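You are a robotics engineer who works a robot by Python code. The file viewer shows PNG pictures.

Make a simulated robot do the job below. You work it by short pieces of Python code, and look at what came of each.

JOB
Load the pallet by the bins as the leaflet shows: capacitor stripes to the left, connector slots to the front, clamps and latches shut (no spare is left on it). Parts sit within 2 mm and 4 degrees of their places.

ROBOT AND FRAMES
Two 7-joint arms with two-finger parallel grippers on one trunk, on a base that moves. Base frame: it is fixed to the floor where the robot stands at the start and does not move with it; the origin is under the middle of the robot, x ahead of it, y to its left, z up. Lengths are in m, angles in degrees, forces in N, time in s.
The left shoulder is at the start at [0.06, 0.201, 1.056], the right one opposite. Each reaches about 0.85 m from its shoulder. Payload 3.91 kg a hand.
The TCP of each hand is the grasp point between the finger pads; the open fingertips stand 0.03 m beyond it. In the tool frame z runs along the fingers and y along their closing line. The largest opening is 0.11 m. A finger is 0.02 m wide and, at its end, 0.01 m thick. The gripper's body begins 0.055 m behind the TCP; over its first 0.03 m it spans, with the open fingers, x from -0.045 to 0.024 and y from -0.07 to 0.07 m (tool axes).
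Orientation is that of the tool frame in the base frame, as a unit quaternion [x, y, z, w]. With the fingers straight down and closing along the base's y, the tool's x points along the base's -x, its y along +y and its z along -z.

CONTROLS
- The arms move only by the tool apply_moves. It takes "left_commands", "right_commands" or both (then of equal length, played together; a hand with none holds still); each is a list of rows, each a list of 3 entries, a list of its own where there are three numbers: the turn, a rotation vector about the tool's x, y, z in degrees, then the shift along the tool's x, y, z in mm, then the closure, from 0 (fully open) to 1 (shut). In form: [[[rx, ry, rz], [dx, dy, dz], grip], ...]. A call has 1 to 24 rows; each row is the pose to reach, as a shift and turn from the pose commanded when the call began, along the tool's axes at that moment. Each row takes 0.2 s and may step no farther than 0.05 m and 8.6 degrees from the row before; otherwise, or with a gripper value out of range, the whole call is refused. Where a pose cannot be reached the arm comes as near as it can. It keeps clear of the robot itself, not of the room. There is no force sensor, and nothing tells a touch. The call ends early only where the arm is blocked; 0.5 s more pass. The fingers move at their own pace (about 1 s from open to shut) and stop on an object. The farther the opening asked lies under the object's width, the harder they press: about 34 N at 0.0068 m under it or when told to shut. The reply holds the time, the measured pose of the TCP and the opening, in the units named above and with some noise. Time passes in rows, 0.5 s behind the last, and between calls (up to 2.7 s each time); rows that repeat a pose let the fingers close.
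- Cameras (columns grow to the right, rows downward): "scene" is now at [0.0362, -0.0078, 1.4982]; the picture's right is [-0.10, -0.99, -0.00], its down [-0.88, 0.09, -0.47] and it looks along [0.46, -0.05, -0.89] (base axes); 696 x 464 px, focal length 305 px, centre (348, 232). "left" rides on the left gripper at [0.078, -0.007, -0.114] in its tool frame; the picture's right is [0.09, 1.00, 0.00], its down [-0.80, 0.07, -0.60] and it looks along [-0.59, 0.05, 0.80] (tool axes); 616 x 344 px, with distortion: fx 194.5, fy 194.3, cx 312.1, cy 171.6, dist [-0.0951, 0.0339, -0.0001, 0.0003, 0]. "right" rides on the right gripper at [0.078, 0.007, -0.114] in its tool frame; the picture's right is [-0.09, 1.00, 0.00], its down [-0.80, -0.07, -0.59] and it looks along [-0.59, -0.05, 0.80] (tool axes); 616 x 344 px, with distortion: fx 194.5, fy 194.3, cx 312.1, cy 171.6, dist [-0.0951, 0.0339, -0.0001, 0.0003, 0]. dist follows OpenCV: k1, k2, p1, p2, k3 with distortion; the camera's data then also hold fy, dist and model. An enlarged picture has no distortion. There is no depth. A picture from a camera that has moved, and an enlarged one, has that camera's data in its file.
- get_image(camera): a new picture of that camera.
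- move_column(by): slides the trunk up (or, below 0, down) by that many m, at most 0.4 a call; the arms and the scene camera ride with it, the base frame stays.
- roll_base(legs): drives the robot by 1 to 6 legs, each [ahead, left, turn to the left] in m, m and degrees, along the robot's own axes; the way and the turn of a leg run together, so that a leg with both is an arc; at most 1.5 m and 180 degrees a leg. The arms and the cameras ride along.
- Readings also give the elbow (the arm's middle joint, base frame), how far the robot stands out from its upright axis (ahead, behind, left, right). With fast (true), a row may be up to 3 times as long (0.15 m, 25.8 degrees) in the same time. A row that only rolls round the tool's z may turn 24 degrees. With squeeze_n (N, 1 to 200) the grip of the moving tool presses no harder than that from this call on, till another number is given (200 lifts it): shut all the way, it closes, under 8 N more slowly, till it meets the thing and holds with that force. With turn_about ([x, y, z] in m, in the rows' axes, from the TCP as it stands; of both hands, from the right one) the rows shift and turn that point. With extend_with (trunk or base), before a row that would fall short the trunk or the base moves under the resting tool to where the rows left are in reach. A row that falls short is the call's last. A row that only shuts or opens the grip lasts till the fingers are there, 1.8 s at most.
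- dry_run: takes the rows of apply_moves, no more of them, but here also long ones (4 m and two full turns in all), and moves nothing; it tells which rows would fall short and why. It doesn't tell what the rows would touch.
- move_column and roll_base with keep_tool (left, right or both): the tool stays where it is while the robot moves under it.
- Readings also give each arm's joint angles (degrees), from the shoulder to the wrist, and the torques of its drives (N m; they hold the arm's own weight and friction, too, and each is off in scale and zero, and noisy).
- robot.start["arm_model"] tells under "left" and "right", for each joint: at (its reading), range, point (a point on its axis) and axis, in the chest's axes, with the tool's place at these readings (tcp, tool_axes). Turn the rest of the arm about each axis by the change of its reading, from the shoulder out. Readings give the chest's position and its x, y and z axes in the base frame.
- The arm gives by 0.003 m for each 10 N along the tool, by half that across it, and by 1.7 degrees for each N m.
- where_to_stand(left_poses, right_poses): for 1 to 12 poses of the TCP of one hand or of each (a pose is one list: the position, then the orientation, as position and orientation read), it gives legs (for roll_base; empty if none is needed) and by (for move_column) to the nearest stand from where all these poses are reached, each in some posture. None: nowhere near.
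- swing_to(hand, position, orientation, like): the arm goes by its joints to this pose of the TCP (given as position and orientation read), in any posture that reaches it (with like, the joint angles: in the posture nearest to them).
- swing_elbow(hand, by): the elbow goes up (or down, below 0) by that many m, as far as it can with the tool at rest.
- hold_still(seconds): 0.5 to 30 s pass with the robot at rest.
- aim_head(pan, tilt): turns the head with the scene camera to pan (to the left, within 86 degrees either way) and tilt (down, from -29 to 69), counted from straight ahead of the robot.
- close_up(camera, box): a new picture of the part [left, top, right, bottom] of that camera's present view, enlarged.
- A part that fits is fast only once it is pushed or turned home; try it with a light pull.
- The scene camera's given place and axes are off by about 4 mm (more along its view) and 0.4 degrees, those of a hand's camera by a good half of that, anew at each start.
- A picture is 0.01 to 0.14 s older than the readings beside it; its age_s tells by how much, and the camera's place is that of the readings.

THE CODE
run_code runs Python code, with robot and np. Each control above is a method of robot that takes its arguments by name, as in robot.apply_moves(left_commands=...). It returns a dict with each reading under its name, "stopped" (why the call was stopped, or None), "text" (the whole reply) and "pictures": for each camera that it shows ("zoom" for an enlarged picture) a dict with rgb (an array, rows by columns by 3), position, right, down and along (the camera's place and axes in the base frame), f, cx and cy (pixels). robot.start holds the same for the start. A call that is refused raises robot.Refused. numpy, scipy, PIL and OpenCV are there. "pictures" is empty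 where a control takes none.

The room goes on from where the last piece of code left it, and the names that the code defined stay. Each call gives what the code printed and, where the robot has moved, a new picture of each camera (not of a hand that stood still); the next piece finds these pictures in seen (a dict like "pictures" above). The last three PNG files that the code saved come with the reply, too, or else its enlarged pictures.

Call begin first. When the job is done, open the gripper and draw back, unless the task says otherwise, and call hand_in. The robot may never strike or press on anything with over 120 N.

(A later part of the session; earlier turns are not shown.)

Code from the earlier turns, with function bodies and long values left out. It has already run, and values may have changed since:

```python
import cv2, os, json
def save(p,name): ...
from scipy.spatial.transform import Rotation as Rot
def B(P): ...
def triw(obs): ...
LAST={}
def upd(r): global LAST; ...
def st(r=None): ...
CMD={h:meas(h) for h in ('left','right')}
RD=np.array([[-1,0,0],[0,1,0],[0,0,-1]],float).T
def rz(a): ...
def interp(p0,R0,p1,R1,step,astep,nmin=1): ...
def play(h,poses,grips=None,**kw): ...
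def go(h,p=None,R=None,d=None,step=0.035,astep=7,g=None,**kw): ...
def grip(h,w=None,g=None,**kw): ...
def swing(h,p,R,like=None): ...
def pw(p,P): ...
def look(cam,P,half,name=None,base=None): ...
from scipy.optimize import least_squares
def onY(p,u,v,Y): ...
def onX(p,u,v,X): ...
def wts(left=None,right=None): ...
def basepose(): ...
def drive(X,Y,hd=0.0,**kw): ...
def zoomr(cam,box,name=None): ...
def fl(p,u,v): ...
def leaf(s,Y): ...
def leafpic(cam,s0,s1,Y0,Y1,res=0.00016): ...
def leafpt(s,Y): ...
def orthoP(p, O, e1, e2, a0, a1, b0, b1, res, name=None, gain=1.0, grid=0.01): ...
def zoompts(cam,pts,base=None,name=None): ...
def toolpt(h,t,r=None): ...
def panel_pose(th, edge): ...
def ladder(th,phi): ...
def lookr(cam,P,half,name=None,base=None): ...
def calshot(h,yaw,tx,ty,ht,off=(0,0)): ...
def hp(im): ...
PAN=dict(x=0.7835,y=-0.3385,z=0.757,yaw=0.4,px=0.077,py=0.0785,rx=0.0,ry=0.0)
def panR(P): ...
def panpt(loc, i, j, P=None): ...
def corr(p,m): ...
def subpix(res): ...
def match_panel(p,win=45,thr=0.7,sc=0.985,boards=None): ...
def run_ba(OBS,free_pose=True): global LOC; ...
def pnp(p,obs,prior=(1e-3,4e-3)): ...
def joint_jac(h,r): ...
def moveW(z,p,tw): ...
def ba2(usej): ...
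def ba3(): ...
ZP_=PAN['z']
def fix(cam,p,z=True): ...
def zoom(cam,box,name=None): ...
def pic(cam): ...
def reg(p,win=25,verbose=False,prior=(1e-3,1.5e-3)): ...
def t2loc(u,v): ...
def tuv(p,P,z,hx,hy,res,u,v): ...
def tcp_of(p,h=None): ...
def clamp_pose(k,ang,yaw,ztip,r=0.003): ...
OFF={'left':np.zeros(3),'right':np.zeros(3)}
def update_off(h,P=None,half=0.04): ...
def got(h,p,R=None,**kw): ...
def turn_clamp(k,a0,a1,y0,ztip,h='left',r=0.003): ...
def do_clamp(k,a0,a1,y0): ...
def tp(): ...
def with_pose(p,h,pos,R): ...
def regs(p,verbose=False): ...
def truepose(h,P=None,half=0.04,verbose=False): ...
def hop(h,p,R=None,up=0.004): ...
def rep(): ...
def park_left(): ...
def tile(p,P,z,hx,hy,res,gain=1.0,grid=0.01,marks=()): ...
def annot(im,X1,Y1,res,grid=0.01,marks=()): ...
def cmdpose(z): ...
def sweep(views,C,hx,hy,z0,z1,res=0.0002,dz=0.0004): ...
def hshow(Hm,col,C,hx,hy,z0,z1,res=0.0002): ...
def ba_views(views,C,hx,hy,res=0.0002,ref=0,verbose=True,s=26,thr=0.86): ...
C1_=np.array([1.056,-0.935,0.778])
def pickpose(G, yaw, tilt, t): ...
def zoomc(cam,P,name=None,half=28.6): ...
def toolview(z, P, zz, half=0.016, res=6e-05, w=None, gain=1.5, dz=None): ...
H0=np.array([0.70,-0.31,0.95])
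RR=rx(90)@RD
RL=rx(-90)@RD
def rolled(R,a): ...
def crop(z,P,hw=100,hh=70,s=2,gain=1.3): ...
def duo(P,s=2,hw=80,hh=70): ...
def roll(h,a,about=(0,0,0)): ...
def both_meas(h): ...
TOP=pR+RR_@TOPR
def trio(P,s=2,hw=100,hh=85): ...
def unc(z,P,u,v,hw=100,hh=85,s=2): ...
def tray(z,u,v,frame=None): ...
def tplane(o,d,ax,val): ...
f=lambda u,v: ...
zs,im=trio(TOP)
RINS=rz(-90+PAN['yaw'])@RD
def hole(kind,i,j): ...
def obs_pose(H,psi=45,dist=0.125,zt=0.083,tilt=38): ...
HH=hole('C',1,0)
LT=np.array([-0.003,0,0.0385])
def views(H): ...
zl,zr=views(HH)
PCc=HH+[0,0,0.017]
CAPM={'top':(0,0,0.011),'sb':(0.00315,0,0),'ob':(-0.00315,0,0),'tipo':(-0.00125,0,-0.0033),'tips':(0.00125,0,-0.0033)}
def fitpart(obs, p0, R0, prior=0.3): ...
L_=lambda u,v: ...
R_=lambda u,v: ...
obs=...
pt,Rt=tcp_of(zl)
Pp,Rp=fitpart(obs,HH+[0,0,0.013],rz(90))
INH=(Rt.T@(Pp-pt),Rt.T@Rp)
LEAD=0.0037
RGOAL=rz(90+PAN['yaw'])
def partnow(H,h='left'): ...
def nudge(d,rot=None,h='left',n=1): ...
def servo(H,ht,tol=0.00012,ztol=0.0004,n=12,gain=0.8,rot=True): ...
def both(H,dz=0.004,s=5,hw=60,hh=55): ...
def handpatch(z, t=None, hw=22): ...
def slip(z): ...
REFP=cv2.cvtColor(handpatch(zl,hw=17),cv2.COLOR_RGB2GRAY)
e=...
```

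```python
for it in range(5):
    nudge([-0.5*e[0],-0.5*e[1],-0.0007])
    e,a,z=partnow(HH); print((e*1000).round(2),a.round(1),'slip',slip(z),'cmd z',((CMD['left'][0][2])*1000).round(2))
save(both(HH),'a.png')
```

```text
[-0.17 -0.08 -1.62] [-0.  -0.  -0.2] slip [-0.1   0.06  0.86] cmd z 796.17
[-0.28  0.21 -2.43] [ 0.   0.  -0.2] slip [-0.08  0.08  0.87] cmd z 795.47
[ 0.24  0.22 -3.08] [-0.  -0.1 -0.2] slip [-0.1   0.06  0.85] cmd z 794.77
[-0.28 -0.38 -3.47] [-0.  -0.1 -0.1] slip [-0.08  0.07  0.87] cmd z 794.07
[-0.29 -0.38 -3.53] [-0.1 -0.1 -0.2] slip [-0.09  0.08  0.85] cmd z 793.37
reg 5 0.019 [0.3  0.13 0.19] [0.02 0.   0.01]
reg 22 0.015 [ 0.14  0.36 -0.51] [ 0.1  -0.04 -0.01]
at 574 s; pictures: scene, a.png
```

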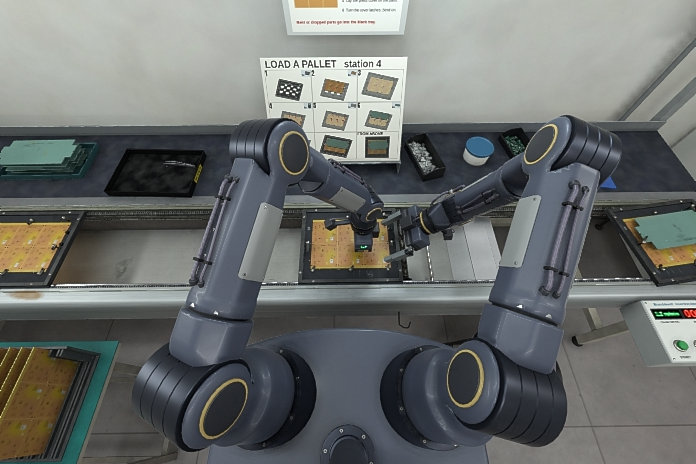

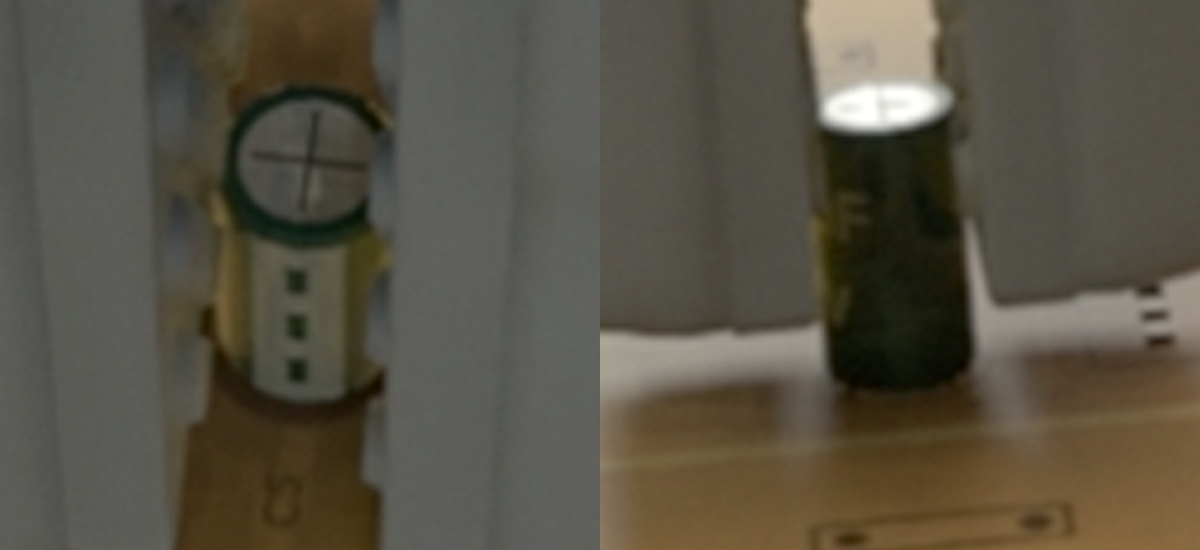

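```python
for dz in (-0.0008,0.0015,0.0012,-0.0012,-0.0008):
    nudge([-0.5*e[0],-0.5*e[1],dz])
    e,a,z=partnow(HH); print((e*1000).round(2),a.round(1),'slip',slip(z),'cmd z',((CMD['left'][0][2])*1000).round(2))
print(grip('left',0.0095,squeeze_n=5))
im1=both(HH,s=3,hw=80,hh=60)
go('left',d=[0,0,0.012],step=0.003)
save(np.vstack([im1,both(HH,s=3,hw=80,hh=60)]),'a.png')
```

```text
[-0.    0.03 -3.51] [-0.1  0.  -0.2] slip [-0.08  0.07  0.83] cmd z 792.57
[-0.25  0.2  -3.39] [-0.  -0.  -0.1] slip [-0.09  0.06  0.85] cmd z 794.07
[ 0.23  0.2  -2.07] [ 0.   0.  -0.2] slip [-0.09  0.08  0.86] cmd z 795.27
[-0.3  -0.34 -3.53] [ 0.1 -0.  -0. ] slip [-0.08  0.08  0.86] cmd z 794.07
[ 0.24 -0.31 -3.54] [-0.1  0.  -0.1] slip [-0.09  0.06  0.84] cmd z 793.27
0.0078
reg 5 0.016 [-0.44 -0.44  0.02] [-0.01  0.03 -0.14]
reg 17 0.011 [ 0.81 -0.1  -0.47] [ 0.1   0.07 -0.03]
reg 6 0.021 [-0.03  1.09 -0.46] [ 0.    0.02 -0.15]
reg 17 0.012 [ 0.83 -0.08 -0.51] [ 0.1   0.08 -0.03]
at 579 s; pictures: scene, left, a.png
```

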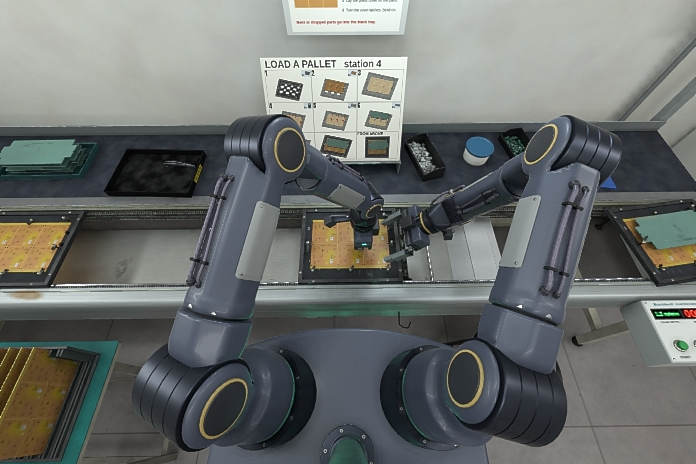

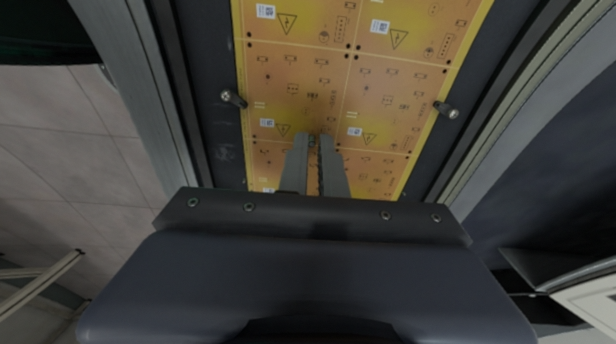

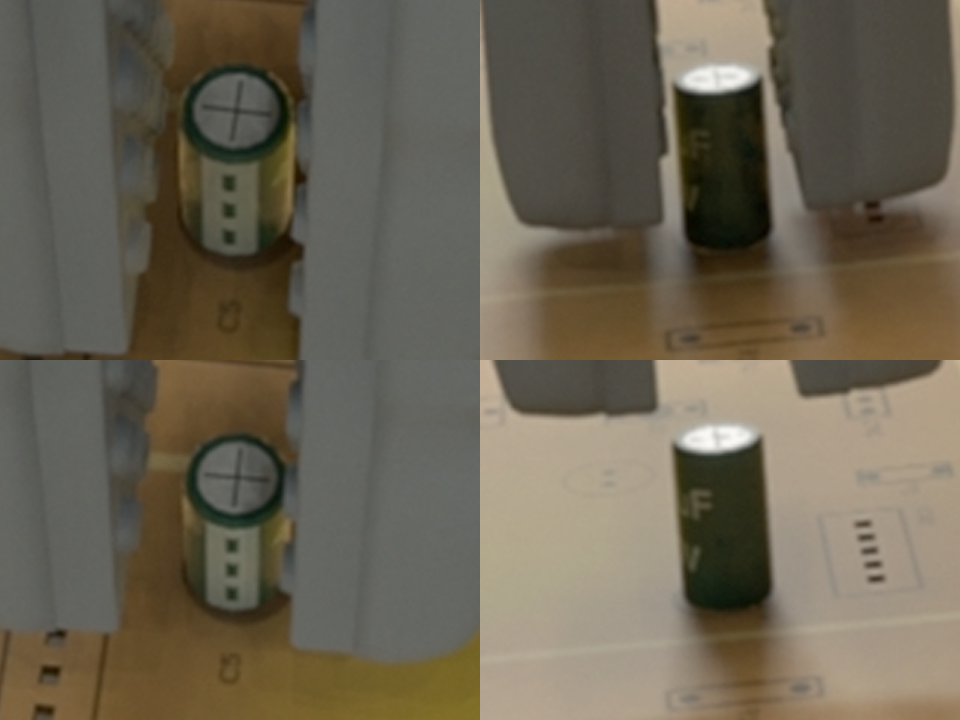

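```python
from scipy.ndimage import map_coordinates
def cross_fit(z,C,e1,e2,rng=0.0012,show=False):
    # C guess of the top centre, e1/e2 axes of the top plane; returns centre and angle of the vent cross from e1 (mod 90)
    g=cv2.GaussianBlur(z['rgb'].astype(np.float32).mean(-1),(0,0),0.5)
    t=np.linspace(-0.0019,0.0019,21)
    def samp(P):
        uv=pw(z,P.reshape(-1,3)); return map_coordinates(g,[uv[:,1],uv[:,0]],order=1,mode='nearest').reshape(P.shape[:-1])
    def score(x):
        a=np.radians(x[2]); u=np.cos(a)*e1+np.sin(a)*e2; v=-np.sin(a)*e1+np.cos(a)*e2; c=C+x[0]*1e-3*e1+x[1]*1e-3*e2
        S=samp(np.array([[c+t[:,None]*d+o*n for o in (0,-0.00035,0.00035)] for d,n in ((u,v),(v,u))]))
        return -np.mean((np.minimum(S[:,1],S[:,2])-S[:,0])/(np.minimum(S[:,1],S[:,2])+10))
    r=np.arange(-rng,rng+1e-9,0.00015)*1000
    best=min(((score((a,b,c)),a,b,c) for a in r for b in r for c in (-36,-24,-12,-4,4,12,24,36,45)))
    from scipy.optimize import minimize
    s=minimize(score,best[1:],method='Nelder-Mead',options=dict(initial_simplex=np.array(best[1:])+np.r_[np.zeros((1,3)),np.diag([0.08,0.08,3])],xatol=0.005,fatol=1e-5))
    return C+s.x[0]*1e-3*e1+s.x[1]*1e-3*e2,s.x[2],-s.fun
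def seated_cap(H,h='left'):
    z=regs(zoomc(h,H+[0,0,0.004],half=30)); Rp=panR(PAN)
    c,a,s=cross_fit(z,H+[0,0,0.011],Rp[:,0],Rp[:,1]); return ((c-H)*1000).round(2),round(a,1),round(s,2),z
grip('left',0.03); go('left',d=[0,-0.01,0.01]); upd(robot.hold_still(seconds=0.5))
r=seated_cap(HH); print(r[:3]); save(tile(r[3],HH,ZP_+0.011,0.008,0.01,0.00004,grid=0),'a.png')
def to_bins():
    if CMD['left'][0][2]<0.95: go('left',d=[0,0,0.10])
    if CMD['right'][0][2]<0.95: go('right',d=[0,-0.03,0.10])
    park_left(); b=basepose(); go('right',[b[0]+0.38,b[1]-0.33,1.08],RD)
    drive(0.52,-0.385); upd(robot.aim_head(pan=-35,tilt=52))
to_bins(); st()
```

```text
(array([ 0.27, -0.48, 11.  ]), np.float64(0.8), np.float64(0.23))
base [ 0.516  -0.3854  0.    ] None
left p [ 0.8747 -0.0483  1.081 ] x [-1.    -0.016  0.   ] y [-0.016  1.     0.   ] z [ 0.  0. -1.] w 0.0298 q [-1.2, 5.9, -16.1, 112.3, -20.9, 58.4, -3.8] elb [ 0.61 -0.07  1.45]
right p [ 0.9028 -0.7073  1.0795] x [-1.    -0.014  0.002] y [-0.014  1.    -0.   ] z [-0.002 -0.    -1.   ] w 0.1095 q [-51.9, 43.6, -93.4, 108.9, -148.6, -62.8, 130.1] elb [ 0.72 -0.5   1.43]
base [ 0.5158 -0.3854] 0.0 chest z 1.1338 out [0.44, 0.287, 0.393, 0.393] stopped None t 594.7
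at 595 s; pictures: scene, right, left, a.png
```

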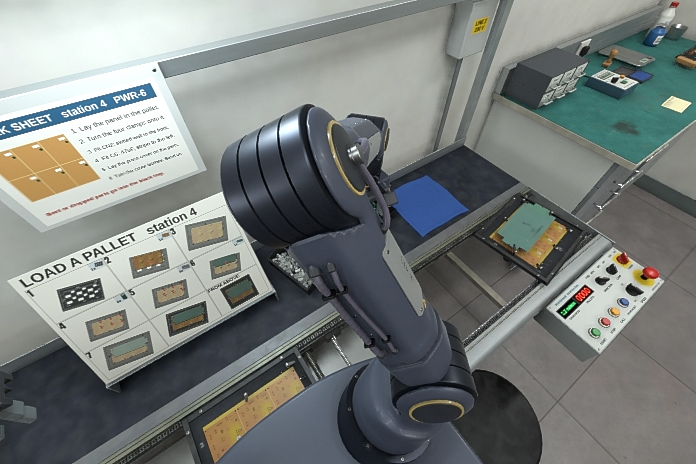

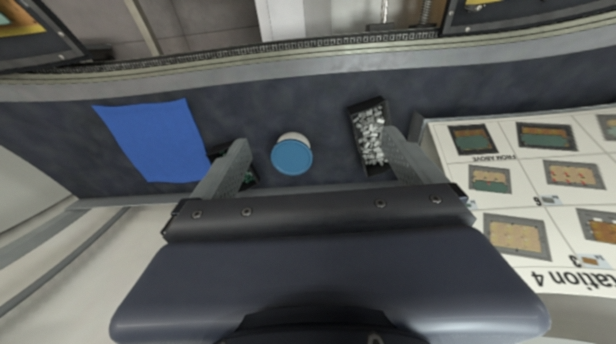

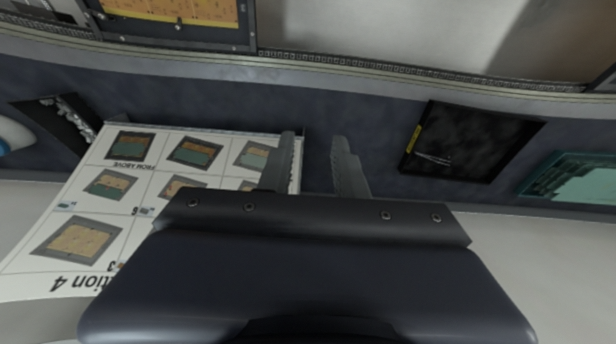

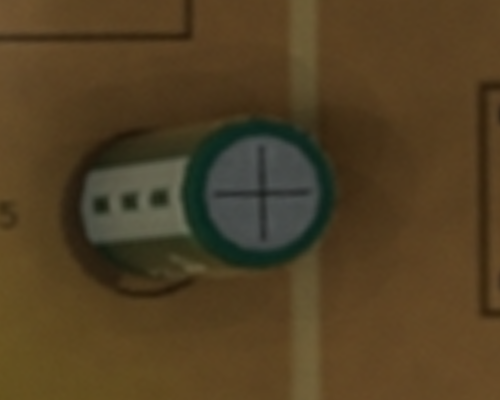

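```python
QR=[48.4,3.5,25.1,108.5,-22.7,61.9,-14.1]; QL=[11.5,-1.4,-9.7,114.6,-21.6,60.8,-11.5]
go('right',[0.84,-0.785,1.10],RD)
swing('right',[0.855,-0.785,1.10],RD,like=QR); st()
grip('right',0.012,squeeze_n=30)
def survey(C,hx=0.035,hy=0.04,half=0.03,zt=0.86,yaw=98,res=0.00015):
    V=[]; d=rz(yaw-98)
    for o in [(0,0.055),(-0.036,0.04),(0.03,0.04),(0,0.005)]:
        o=d@np.r_[o,0]; go('right',[C[0]+o[0],C[1]+o[1],zt],rz(yaw)@RD); upd(robot.hold_still(seconds=0.5)); V.append(cmdpose(look('right',C,half)))
    V2,Xs=ba_views(V,C,hx,hy,res=res,s=30,thr=0.8); print(np.percentile(Xs[:,2],[2,10,50,90,98])); return V2
go('right',[1.03,-0.86,0.95],rz(60)@RD)
KA2=survey(C1_)
save(np.vstack([np.hstack([tile(KA2[i],C1_,0.781,0.024,0.03,0.00012,gain=1.5,grid=0.005) for i in r]) for r in ((0,1),(2,3))]),'a.png')
```

```text
left p [ 0.8749 -0.0486  1.0823] x [-1.    -0.016  0.   ] y [-0.016  1.     0.   ] z [ 0.  0. -1.] w 0.0298 q [-1.2, 6.0, -16.1, 112.2, -20.9, 58.4, -3.8] elb [ 0.61 -0.07  1.45]
right p [ 0.8551 -0.7854  1.1008] x [-1.     0.001  0.001] y [0.001 1.    0.004] z [-0.001  0.004 -1.   ] w 0.1095 q [37.6, 2.2, 13.0, 108.1, -20.9, 62.7, -15.7] elb [ 0.59 -0.71  1.45]
base [ 0.5159 -0.3853] 0.0 chest z 1.1336 out [0.407, 0.287, 0.392, 0.471] stopped None t 601.2
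tracks 152 101 [152. 146. 148. 113.] med err mm 0.08326304892216324 shifts [0.3642 0.4351 0.2598 0.1734]
[0.773  0.7738 0.7757 0.7766 0.7814]
at 613 s; pictures: scene, right, a.png
```

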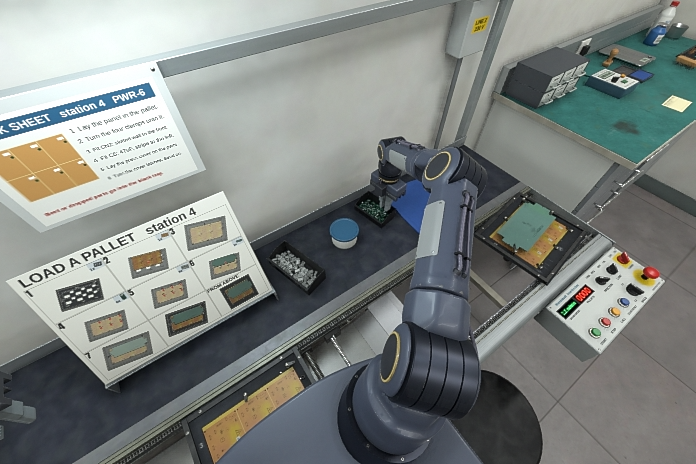

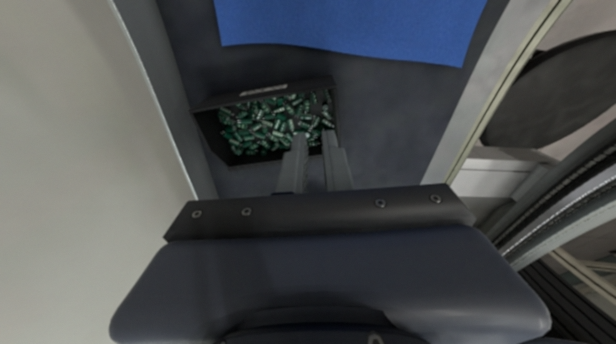

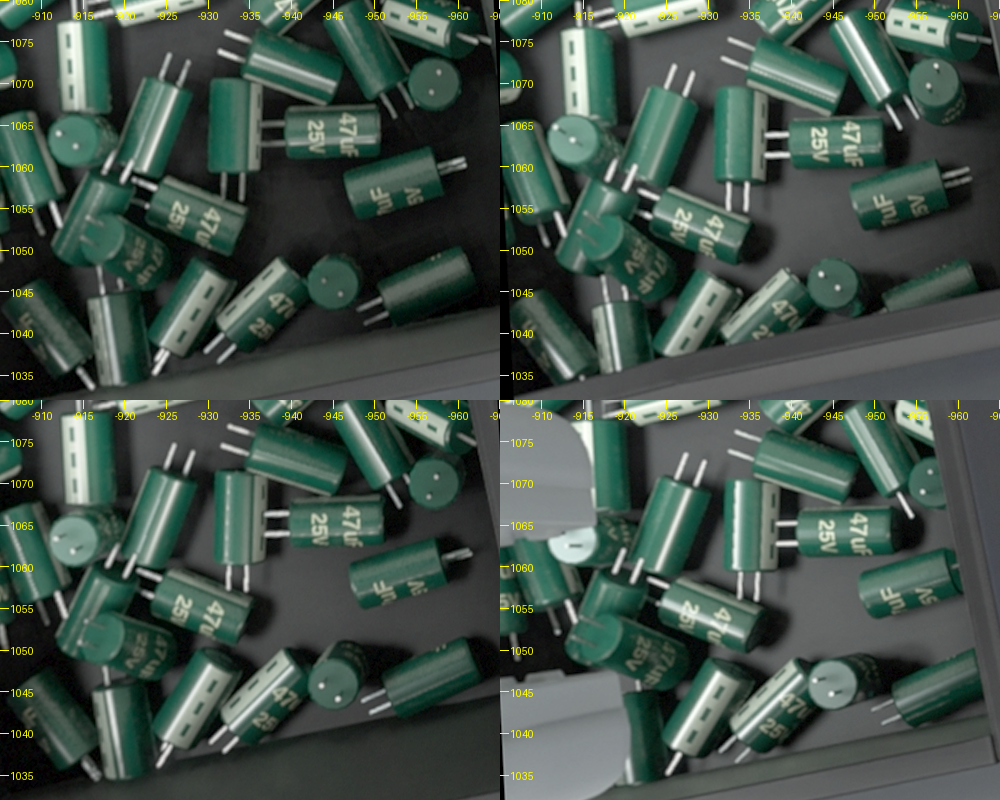

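```python
def survey(C,hx=0.035,hy=0.04,half=0.03,zt=0.86,yaw=98,res=0.00015):
    global REFV,REFX
    V=[]; d=rz(yaw-98)
    for o in [(0,0.055),(-0.036,0.04),(0.03,0.04),(0,0.005)]:
        o=d@np.r_[o,0]; go('right',[C[0]+o[0],C[1]+o[1],zt],rz(yaw)@RD); upd(robot.hold_still(seconds=0.5)); V.append(cmdpose(look('right',C,half)))
    V2,Xs=ba_views(V,C,hx,hy,res=res,s=30,thr=0.8); print(np.percentile(Xs[:,2],[2,10,50,90,98])); REFV,REFX=V2,Xs; return V2
def patch_at(z,P,n,res=0.00015):
    g=np.arange(-n,n+1)*res; G=P-g[:,None,None]*np.array([1,0,0])-g[None,:,None]*np.array([0,1,0])
    uv=pw(z,G.reshape(-1,3)).reshape(len(g),len(g),2).astype(np.float32)
    return (cv2.remap(z['rgb'],uv[...,0],uv[...,1],cv2.INTER_LINEAR).astype(np.float32).mean(-1)/255)**0.7
def regref(z,verbose=True,s=22):
    z=cmdpose(z); obs=[]; H,Wd=z['rgb'].shape[:2]
    k=int(np.argmin([np.linalg.norm(v['position'][:2]-z['position'][:2]) for v in REFV[:3]]))
    for P in REFX:
        uv=pw(z,P)
        if not(10<uv[0]<Wd-10 and 10<uv[1]<H-10): continue
        m=subpix(cv2.matchTemplate(patch_at(z,P,14+s),patch_at(REFV[k],P,14),cv2.TM_CCOEFF_NORMED))
        if m and m[2]>0.72: obs.append((P,pw(z,P-np.array([m[1]-s,m[0]-s,0])*0.00015),m[0]-s,m[1]-s))
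    if len(obs)<4: print('regref: few',len(obs)); z['reg']=0; return z
    sh=np.array([o[2:] for o in obs]); cnt=(np.linalg.norm(sh[:,None]-sh[None],axis=2)<3.5).sum(1); c=sh[cnt.argmax()]; keep=np.linalg.norm(sh-c,axis=1)<4.5
    X=np.array([o[0] for o in obs])[keep]; U=np.array([o[1] for o in obs])[keep]
    f=lambda d: np.r_[((pw(corr(z,d),X).reshape(-1,2)-U)*0.19/z['f']/2.5e-4).ravel(),d/np.array([7e-4]*3+[1e-3]*3)]
    d=least_squares(f,np.zeros(6),x_scale=1e-3).x; q=corr(z,d); q['reg']=int(keep.sum())
    if verbose: print('regref',keep.sum(),len(obs),'rms',np.sqrt((f(d)[:-6]**2).mean()).round(2)*0.25,((tcp_of(q)[0]-CMD['right'][0])*1000).round(2))
    return q
def approach(p,R,G,w=0.0105,up=0.013,tol=0.0005,h='right'):
    go(h,[p[0],p[1],max(CMD[h][0][2],p[2]+0.05)],R); grip(h,w,squeeze_n=30)
    go(h,p+[0,0,0.03],R,step=0.012); off=np.zeros(3)
    for it in range(3):
        go(h,p+[0,0,up]-off,R,step=0.006); upd(robot.hold_still(seconds=0.5))
        z=regref(zoomc(h,G-R[:,0]*0.008,half=36)); pt,Rt=tcp_of(z); off=pt-CMD[h][0]
        if np.linalg.norm((pt-p)[:2])<tol: break
    return off,z
def descend(p,R,off,G,h='right'):
    go(h,p-off,R,step=0.002); z=regref(zoomc(h,G-R[:,0]*0.008,half=36)); e=tcp_of(z)[0]-p; print('at depth err',(e*1000).round(2)); return z,e
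REFV=KA2; _,REFX=ba_views(KA2,C1_,0.035,0.04,res=0.00015,s=30,thr=0.8)
def tri4(V,C,zz,hx,hy,res,pts): return triw([tuv(v,C,zz,hx,hy,res,*x) for v,x in zip(V,pts) if x])
U2,e=tri4(KA2,C1_,0.781,0.024,0.03,0.00012,[(335,281),(335,283),(334,283),(332,284)]); print(U2,e)
p,R=pickpose(U2-[0,0,0.0042],11.7,0,[0.0072,0,0.03]); PK=(p,R)
off,z=approach(p,R,U2); save(toolview(z,U2+[0.008,0,0],U2[2],half=0.018,res=0.00008),'a.png')
```

```text
tracks 166 120 [166. 158. 164. 121.] med err mm 0.06465100959841251 shifts [0.0299 0.0462 0.0051 0.0113]
[ 1.0461 -0.9452  0.7815] [0.0002, 0.0002, 0.0001, 0.0002]
regref 37 49 rms 0.1625 [ 0.5  -0.47 -0.07]
regref 34 48 rms 0.135 [ 0.16 -0.3  -0.06]
at 620 s; pictures: scene, right, a.png
```

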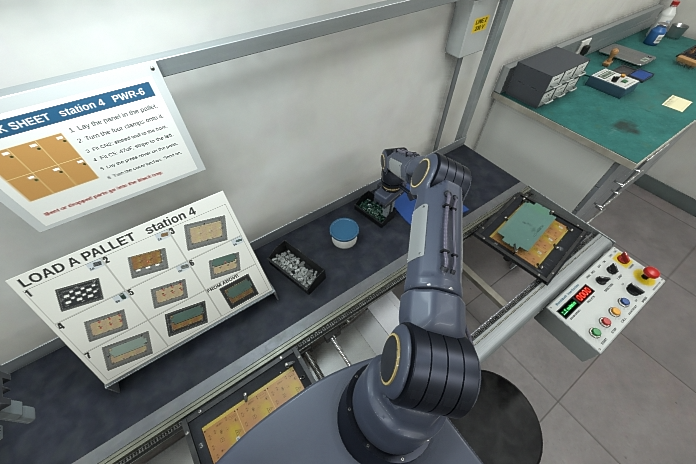

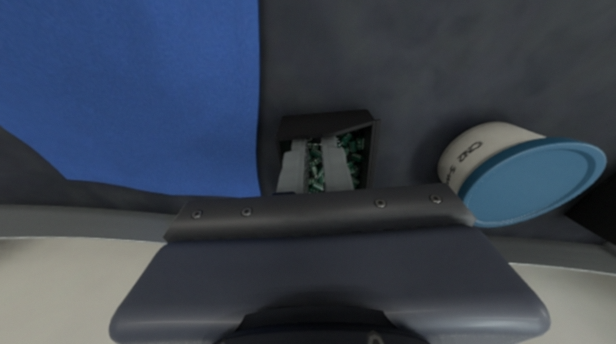

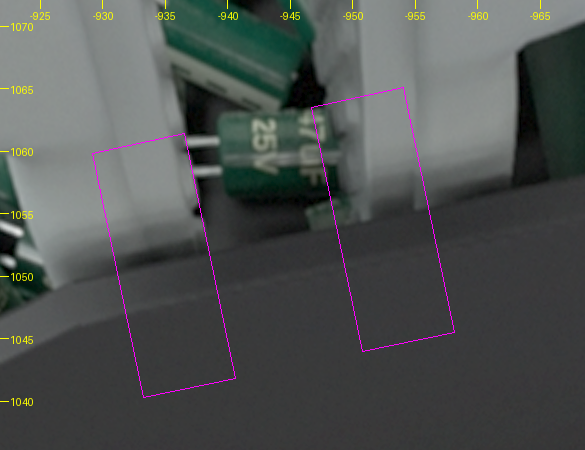

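```python
z,e=descend(p,R,off,U2)
def close_lift(h='right',f=5):
    w=grip(h,0.0,squeeze_n=f); upd(robot.hold_still(seconds=0.5)); print('w',w,LAST[h+'_width'])
    go(h,d=[0,0,0.009],step=0.003); go(h,d=[0,0,0.06],step=0.012); print(LAST[h+'_width'])
    P=toolpt(h,[0.005,0,0.03]); z=zoomc(h,P); save(crop(z,P,150,110,2),'a.png'); return z
zh=close_lift()
```

```text
regref 28 36 rms 0.1875 [-0.03 -0.38 -0.68]
at depth err [-0.18 -0.08 -0.62]
w 0.0051 0.0057
0.0057
at 626 s; pictures: scene, right, a.png
```

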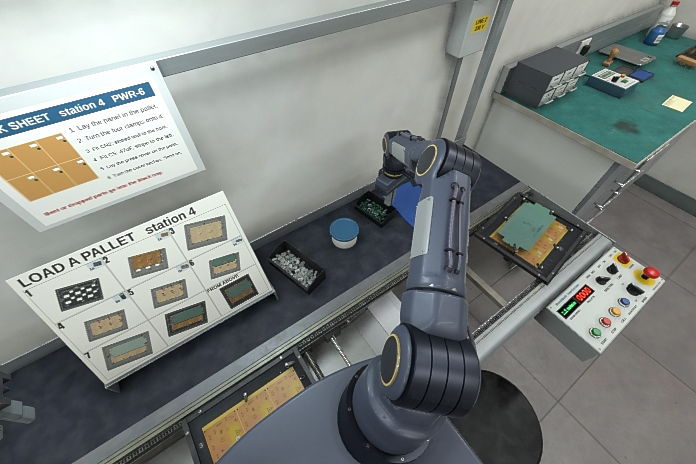

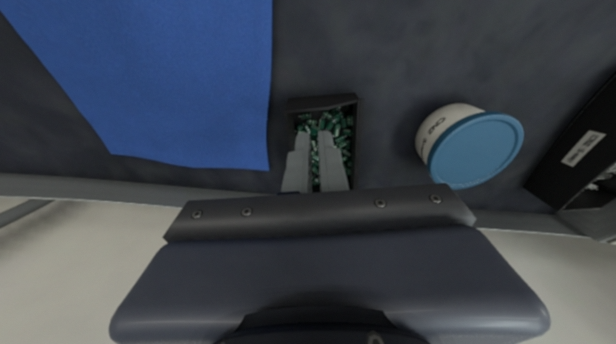

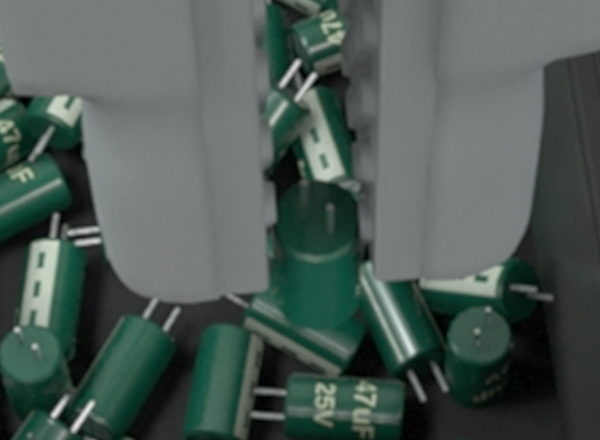

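```python
def to_pallet(X=0.24,Y=-0.31):
    b=basepose(); p0,R0=CMD['right']
    go('right',[min(p0[0],1.0),min(p0[1],-0.66),1.0],RD); go('right',[b[0]+0.36,b[1]-0.335,1.08],RD)
    drive(X,Y); upd(robot.aim_head(pan=0,tilt=60))
def present(rho,topr,gap=0.006,w=0.0105,xl=-0.003):
    global TOP,zs
    go('right',H0-RR[:,2]*0.03+[0,-0.03,0.02],RR); roll('right',rho); go('right',H0-RR[:,2]*0.03)
    go('left',H0+[0,0.13,0.02],RL); grip('left',w,squeeze_n=30)
    pR,RR_=both_meas('right'); TOP=pR+RR_@np.array(topr)
    go('left',TOP-RL@np.array([xl,0,0.06]),RL); go('left',TOP-RL@np.array([xl,0,0.03+gap]),RL,step=0.008); upd(robot.hold_still(seconds=0.5))
    zs,im=trio(TOP); save(im,'a.png')
to_pallet(); present(-144,[0.0072,0,0.0364]); st()
```

```text
base [ 0.2377 -0.3129  0.6   ] None
left p [ 0.6994 -0.2672  0.9469] x [-1.     0.     0.002] y [-0.002  0.001 -1.   ] z [-0.    -1.    -0.001] w 0.0108 q [24.0, 67.2, 12.5, 94.3, 59.5, 67.6, -66.0] elb [0.58 0.06 1.21]
right p [ 0.6968 -0.3392  0.9513] x [ 0.808 -0.001 -0.589] y [-0.589 -0.001 -0.808] z [ 0.     1.    -0.001] w 0.0057 q [57.9, 95.2, 65.2, 96.6, -13.6, 44.0, -158.2] elb [ 0.49 -0.77  1.01]
base [ 0.2378 -0.3129] 0.6 chest z 1.1332 out [0.539, 0.287, 0.442, 0.534] stopped None t 648.5
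at 648 s; pictures: scene, right, left, a.png
```

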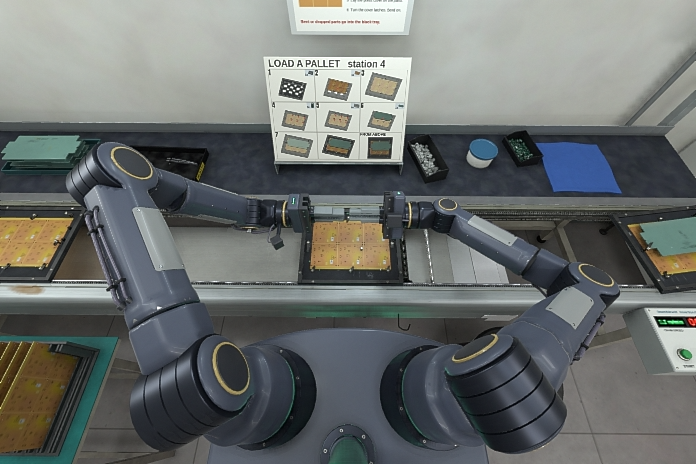

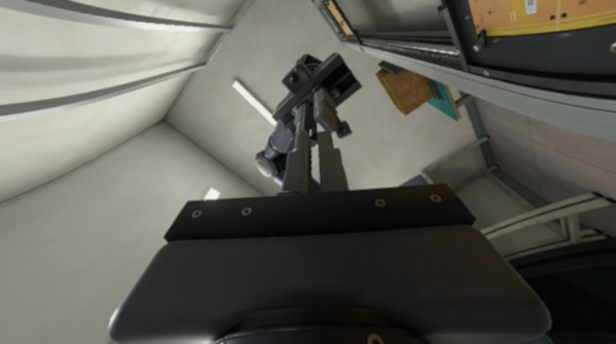

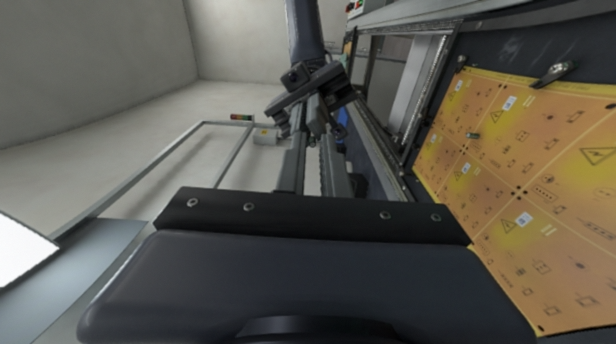

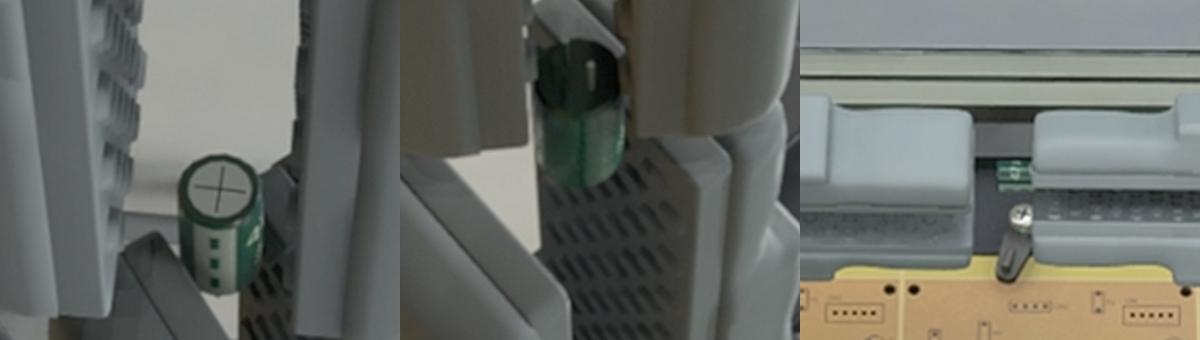

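```python
def cap_in_left(z,zt,uv=None,guess=None,rng=0.0006):
    pt,Rt=tcp_of(z)
    c=guess if guess is not None else tplane(*tray(*uv),2,zt)
    c=np.array([c[0],c[1],zt]); C,a,s=cross_fit(z,pt+Rt@c,Rt[:,0],Rt[:,1],rng); c=Rt.T@(C-pt); print('cap top in left',(c*1000).round(2),round(a,1),round(s,2)); return c,a,s
def take_cap(gap,uv,overlap=0.0048,xl=-0.003):
    c,a,s=cap_in_left(zs[0],0.03+gap,unc(zs[0],TOP,*uv))
    p0,R0=CMD['left']; Cw=p0+R0@c; R1=R0@rz(a)
    go('left',Cw-R1@np.array([xl,0,0.033]),R1,step=0.002,astep=2)
    go('left',Cw-R1@np.array([xl,0,0.03-overlap]),R1,step=0.002); upd(robot.hold_still(seconds=0.5))
    z=zoomc('left',TOP); c,a,s=cap_in_left(z,0.03-overlap,guess=[xl,0],rng=0.0015)
    if abs(c[1])>0.0008 and s>0.08: p0,R0=CMD['left']; go('left',p0+R0[:,1]*c[1]*0.8)
    finish_handover()
def finish_handover(wmin=0.0045,wmax=0.0068,wopen=0.011):
    w=grip('left',0.0,squeeze_n=5); upd(robot.hold_still(seconds=0.5)); w=LAST['left_width']; print('left w',w)
    _,im1=trio(TOP)
    if not wmin<w<wmax: save(im1,'b.png'); raise RuntimeError('no grip')
    grip('right',wopen,squeeze_n=30); p0,R0=CMD['right']; go('right',p0-R0[:,2]*0.02,step=0.004); print(grip('left',0.0,squeeze_n=12))
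    _,im=trio(TOP); save(np.vstack([im1,im])[:,:,:],'b.png')
HM=hole('C',1,0)+np.array([-0.035,0.015,0])
def unroll_right():
    p0,R0=CMD['right']; go('right',p0-R0[:,2]*0.06)
    go('right',[0.68,-0.52,1.0]); grip('right',0.11)
    swing('right',*obs_pose(HM,psi=90,dist=0.16,zt=0.20,tilt=35),like=[40,55,40,100,-45,45,-70])
def to_station():
    global zl,zr,PCc
    go('left',[0.69,-0.27,0.93],RINS)
    OFF['left']=np.zeros(3); got('left',HM+[0,0,0.03]-RINS@LT,RINS); update_off('left',HM+[0,0.012,0],0.035)
    go('right',*obs_pose(HM,psi=90,dist=0.12,zt=0.10,tilt=45)); go('right',*obs_pose(HM,psi=90,dist=0.088,zt=0.068,tilt=45),step=0.015)
    got('left',HM+[0,0,0.008]-RINS@LT,RINS,step=0.008); upd(robot.hold_still(seconds=0.5))
    zl=regs(zoomc('left',HM+[0,0.004,0.004],half=36),True); zr=regs(zoomc('right',HM+[0,-0.004,0.004]),True)
    pt,Rt=tcp_of(zl); PCc=pt+Rt@np.array([-0.003,0,0.032])
    save(np.hstack([crop(zl,PCc,60,55,5),crop(zr,PCc,60,55,5,gain=1.6)]),'a.png')
take_cap(0.0051,(219,187))
unroll_right(); st(); to_station(); st()
```

```text
cap top in left [-3.98 -0.21 35.1 ] 2.5 0.26
cap top in left [-1.55 -1.13 25.2 ] -0.4 0.1
left w 0.0058
0.0053
left p [ 0.7009 -0.2768  0.9454] x [-0.999  0.    -0.05 ] y [ 0.05   0.    -0.999] z [-0. -1. -0.] w 0.0053 q [23.6, 68.2, 13.5, 93.9, 59.6, 66.3, -68.9] elb [0.58 0.05 1.21]
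right p [ 0.6609 -0.4911  0.9595] x [-0.006 -0.821 -0.571] y [-1.     0.003  0.005] z [-0.002  0.571 -0.821] w 0.1099 q [54.0, 45.9, 52.7, 111.2, -30.1, 43.5, -76.7] elb [ 0.45 -0.78  1.29]
base [ 0.2378 -0.3129] 0.6 chest z 1.1337 out [0.514, 0.287, 0.439, 0.549] stopped None t 662.8
reg 5 0.017 [-0.68 -0.14 -0.07] [ 0.    0.02 -0.1 ]
reg 18 0.017 [ 0.69 -0.61  1.35] [ 0.04 -0.    0.03]
left p [ 0.6617 -0.3277  0.8062] x [-0.013  1.     0.001] y [ 1.     0.013 -0.002] z [-0.002  0.001 -1.   ] w 0.0053 q [-37.4, 72.2, -15.9, 95.3, -5.1, 23.9, -54.2] elb [ 0.56 -0.26  1.3 ]
right p [ 0.6618 -0.4202  0.8285] x [ 0.003 -0.706 -0.709] y [-1.    -0.002 -0.002] z [ 0.     0.709 -0.706] w 0.1099 q [48.9, 70.9, 41.1, 105.6, -37.4, 27.5, -82.2] elb [ 0.51 -0.78  1.16]
base [ 0.2378 -0.3129] 0.6 chest z 1.1331 out [0.49, 0.287, 0.297, 0.548] stopped None t 672.6
at 673 s; pictures: scene, right, left, b.png, a.png
```

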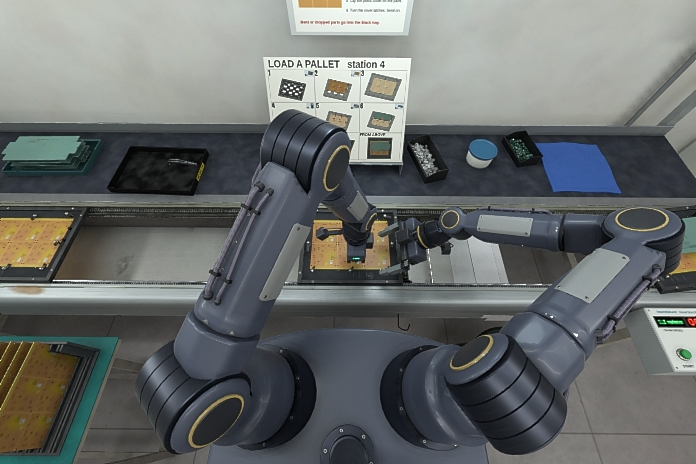

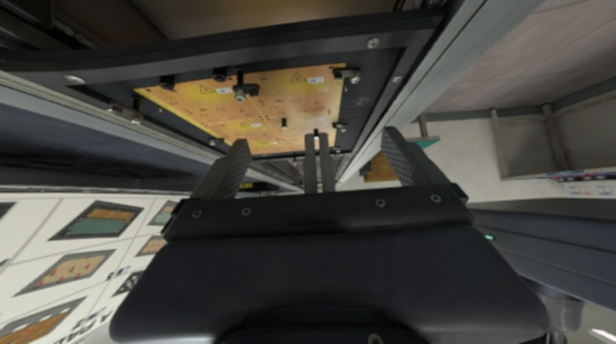

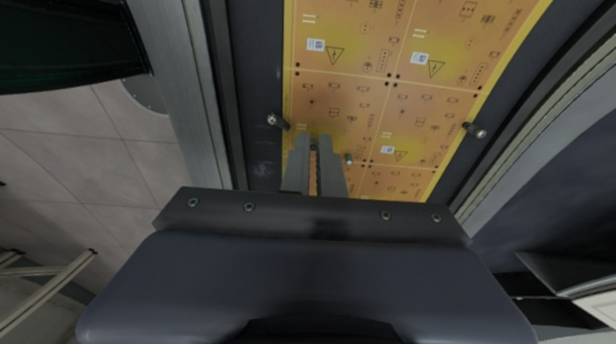

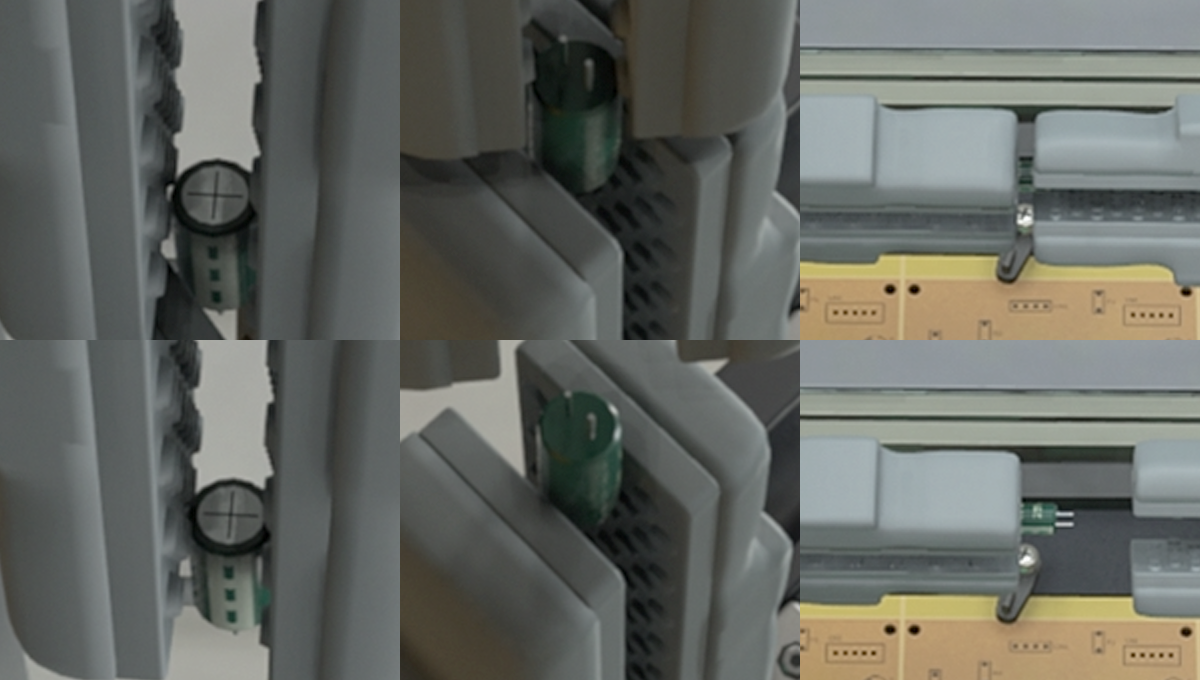

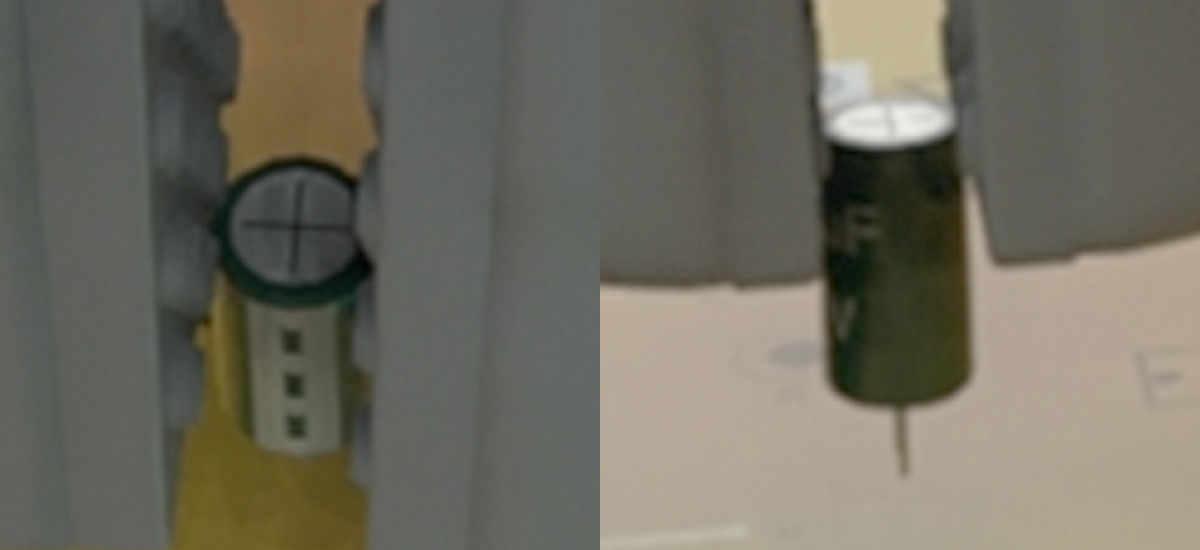

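```python
def fit_cap(top,sb,rtop,ob,tip):
    global INH,REFP,LEAD,RGOAL
    L_=lambda u,v: unc(zl,PCc,u,v,60,55,5); R_=lambda u,v: unc(zr,PCc,u-600,v,60,55,5)
    obs=[(CAPM['top'],L_(*top),1),(CAPM['sb'],L_(*sb),1),(CAPM['top'],R_(*rtop),1),(CAPM['ob'],R_(*ob),(0.5,1)),(CAPM['tipo'],R_(*tip),1)]
    Pp,Rp=fitpart(obs,PCc-[0,0,0.005],rz(90))
    C,a,s=cross_fit(zl,Pp+Rp@[0,0,0.011],Rp[:,0],Rp[:,1],0.0003); print('cross',a,s)
    if s>0.08 and abs(a)<12: Rp=Rp@rz(a*0.8)
    pt,Rt=tcp_of(zl); INH=(Rt.T@(Pp-pt),Rt.T@Rp); print(INH[0]*1000,np.degrees(Rot.from_matrix(RD@rz(180)@INH[1]).as_rotvec()).round(1))
    REFP=cv2.cvtColor(handpatch(zl,hw=17),cv2.COLOR_RGB2GRAY); LEAD=0.0036; RGOAL=rz(90+PAN['yaw'])
def goto_hole(H,observe=True):
    p0,R0=CMD['right']; go('right',[p0[0],min(p0[1]-0.04,H[1]-0.13),p0[2]+0.03])
    go('left',d=[0,0,0.022],step=0.012)
    R=RGOAL@INH[1].T; tt=INH[0]-INH[1][:,2]*LEAD
    got('left',H+[0,0,0.030]-R@tt,R); 
    if observe: go('right',*obs_pose(H,psi=90,dist=0.12,zt=0.095,tilt=45)); go('right',*obs_pose(H,psi=90,dist=0.092,zt=0.068,tilt=45),step=0.015)
    e,a,z=partnow(H); nudge(np.array([0,0,0.020])-e,-a); e,a,z=partnow(H); nudge(np.array([0,0,0.006])-e,-a)
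def insert(H,depth=0.0035,tries=3):
    for t in range(tries):
        ok,z=servo(H,0.0012,tol=0.00035,ztol=0.0006,n=8)
        e,a,z=partnow(H); zc=e[2]; stuck=0
        for it in range(24):
            pre=e[2]-zc
            if e[2]<-depth+0.00035 and pre>0.0006: print('seated'); return True
            dz=-0.0005 if e[2]>-0.0007 else -0.0008
            if pre>0.0011: dz=0; stuck+=1
            if stuck>6: break
            lat=-0.6*e[:2]
            if stuck>2: lat=lat+0.0003*np.array([np.cos(stuck*2.4),np.sin(stuck*2.4)])
            nudge([lat[0],lat[1],dz]); zc+=dz
            e,a,z=partnow(H); sl=slip(z); print('  ',(e*1000).round(2),'pre',round((e[2]-zc)*1000,2),'slip',sl)
            if sl is None or np.abs(sl[:2]).max()>0.45: print('slipped'); nudge([0,0,0.003]); return False
        nudge([0,0,0.003])
    return False
def release(H,w=0.013):
    e,a,z=partnow(H); nudge([-0.5*e[0],-0.5*e[1],0.0004])
    grip('left',w,squeeze_n=30); upd(robot.hold_still(seconds=0.5)); go('left',d=[0,0,0.016],step=0.004)
fit_cap((297,227),(298,456),(891,122),(900,406),(904,477))
HH=hole('C',0,1); goto_hole(HH); ok=insert(HH); save(both(HH,s=4),'a.png')
```

```text
fit res mm [ 0.05 -0.03  0.02  0.04  0.06 -0.05 -0.06 -0.03  0.04  0.07]
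cross 1.5757574022972967 0.18517550826072693
[-1.4888 -0.3162 36.9911] [ 1.8 -0.4  1.7]
0 [-0.69 -1.17  6.43] [ 0.4 -0.1 -0.3] 7
1 [0.2  0.22 1.21] [ 0.4 -0.1 -0.3] 4
   [0.04 0.76 0.62] pre -0.08 slip [ 0.02 -0.01  0.92]
   [0.01 0.85 0.42] pre 0.21 slip [ 0.01 -0.03  0.92]
   [0.94 0.28 0.13] pre 0.43 slip [ 0.02 -0.02  0.92]
   [ 0.65 -0.01  0.16] pre 0.96 slip [ 0.03 -0.02  0.92]
   [-0.42 -0.35 -0.73] pre 0.57 slip [ 0.01 -0.03  0.92]
   [-0.31  0.22 -1.87] pre 0.22 slip [ 0.01 -0.02  0.9 ]
   [-0.36 -0.36 -2.51] pre 0.39 slip [ 0.01 -0.03  0.91]
   [-0.34  0.01 -3.23] pre 0.46 slip [-0.   -0.04  0.9 ]
   [ 0.14  0.13 -3.28] pre 1.22 slip [ 0.   -0.03  0.91]
seated
reg 3 0.019 [-0.77  0.2   0.  ] [ 0.    0.02 -0.13]
reg 17 0.01 [0.38 0.37 1.07] [0.07 0.28 0.04]
at 686 s; pictures: scene, right, left, a.png
```

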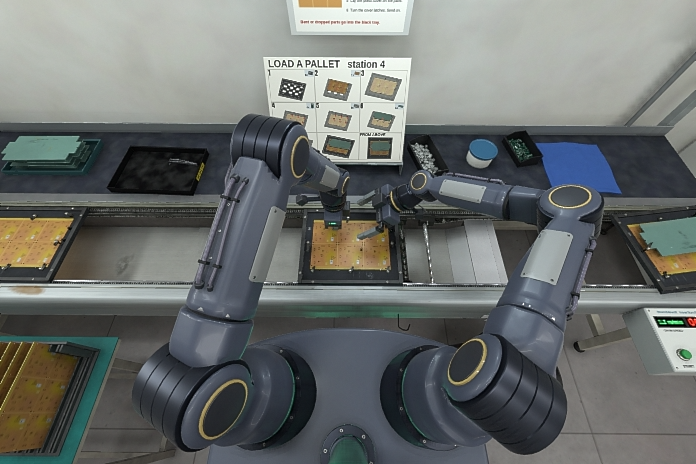

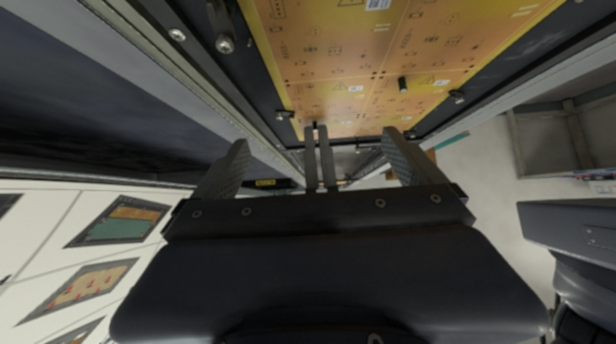

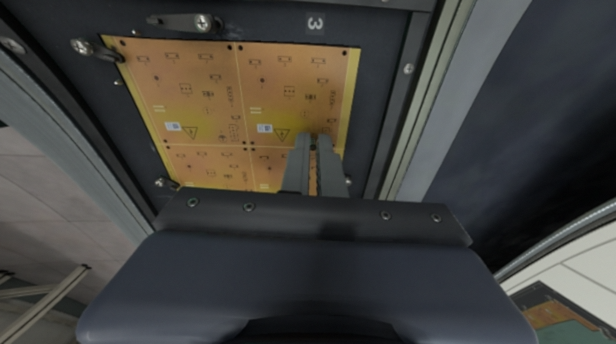

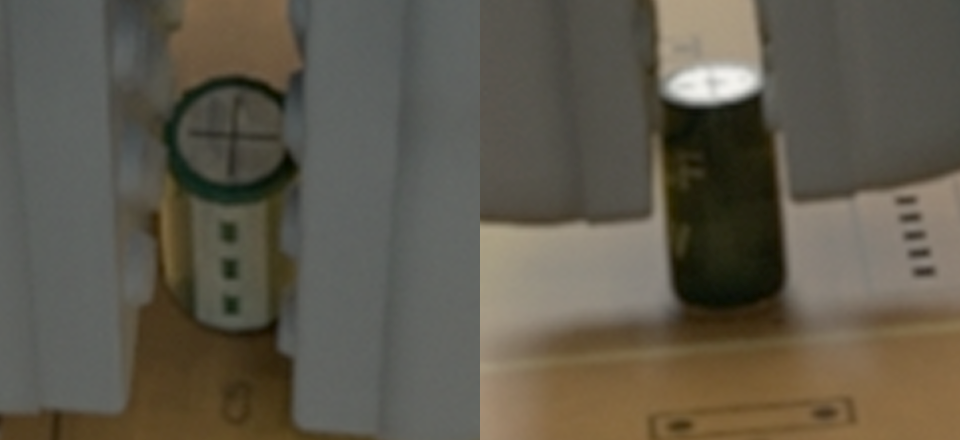

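```python
def check_cap(H):
    go('left',d=[0,-0.012,0.008]); grip('left',0.03); upd(robot.hold_still(seconds=0.5)); r=seated_cap(H); print('seated cap offset,yaw',r[:3])
    save(tile(r[3],H,ZP_+0.011,0.008,0.012,0.00006,grid=0),'c.png')
def to_bins():
    p0,R0=CMD['right']; go('right',[p0[0],min(p0[1]-0.05,-0.5),max(p0[2]+0.10,0.95)])
    p0,R0=CMD['left']; go('left',[p0[0],p0[1],max(p0[2]+0.10,0.95)])
    b=basepose(); go('left',[b[0]+0.38,b[1]+0.25,1.05],RD); swing('left',[b[0]+0.33,b[1]+0.37,1.10],RD,like=QL)
    swing('right',[b[0]+0.34,b[1]-0.40,1.10],RD,like=QR); grip('right',0.012,squeeze_n=30)
    drive(0.52,-0.385); upd(robot.aim_head(pan=-35,tilt=52))
release(HH); check_cap(HH); to_bins()
U3,e=tri4(KA2,C1_,0.781,0.024,0.03,0.00012,[(77,140),(77,137),(76,138),(74,137)]); print(U3,e)
p,R=pickpose(U3-[0,0,0.0038],11.7,0,[0.0072,0,0.03])
go('right',[1.0,-0.86,0.96],RD)
off,z=approach(p,R,U3,w=0.0098); save(toolview(z,U3+[0.004,0,0],U3[2],half=0.018,res=0.00008),'a.png')
```

```text
seated cap offset,yaw (array([ 0.3 ,  0.05, 11.  ]), np.float64(-0.8), np.float64(0.23))
base [ 0.5181 -0.3832  0.5   ] None
[ 1.0634 -0.9144  0.7818] [0.0002, 0.0001, 0.0001, 0.0002]
regref 74 80 rms 0.1825 [ 0.23 -0.83 -0.44]
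regref 73 83 rms 0.18 [-0.06 -0.86 -0.81]
at 719 s; pictures: scene, right, left, c.png, a.png
```

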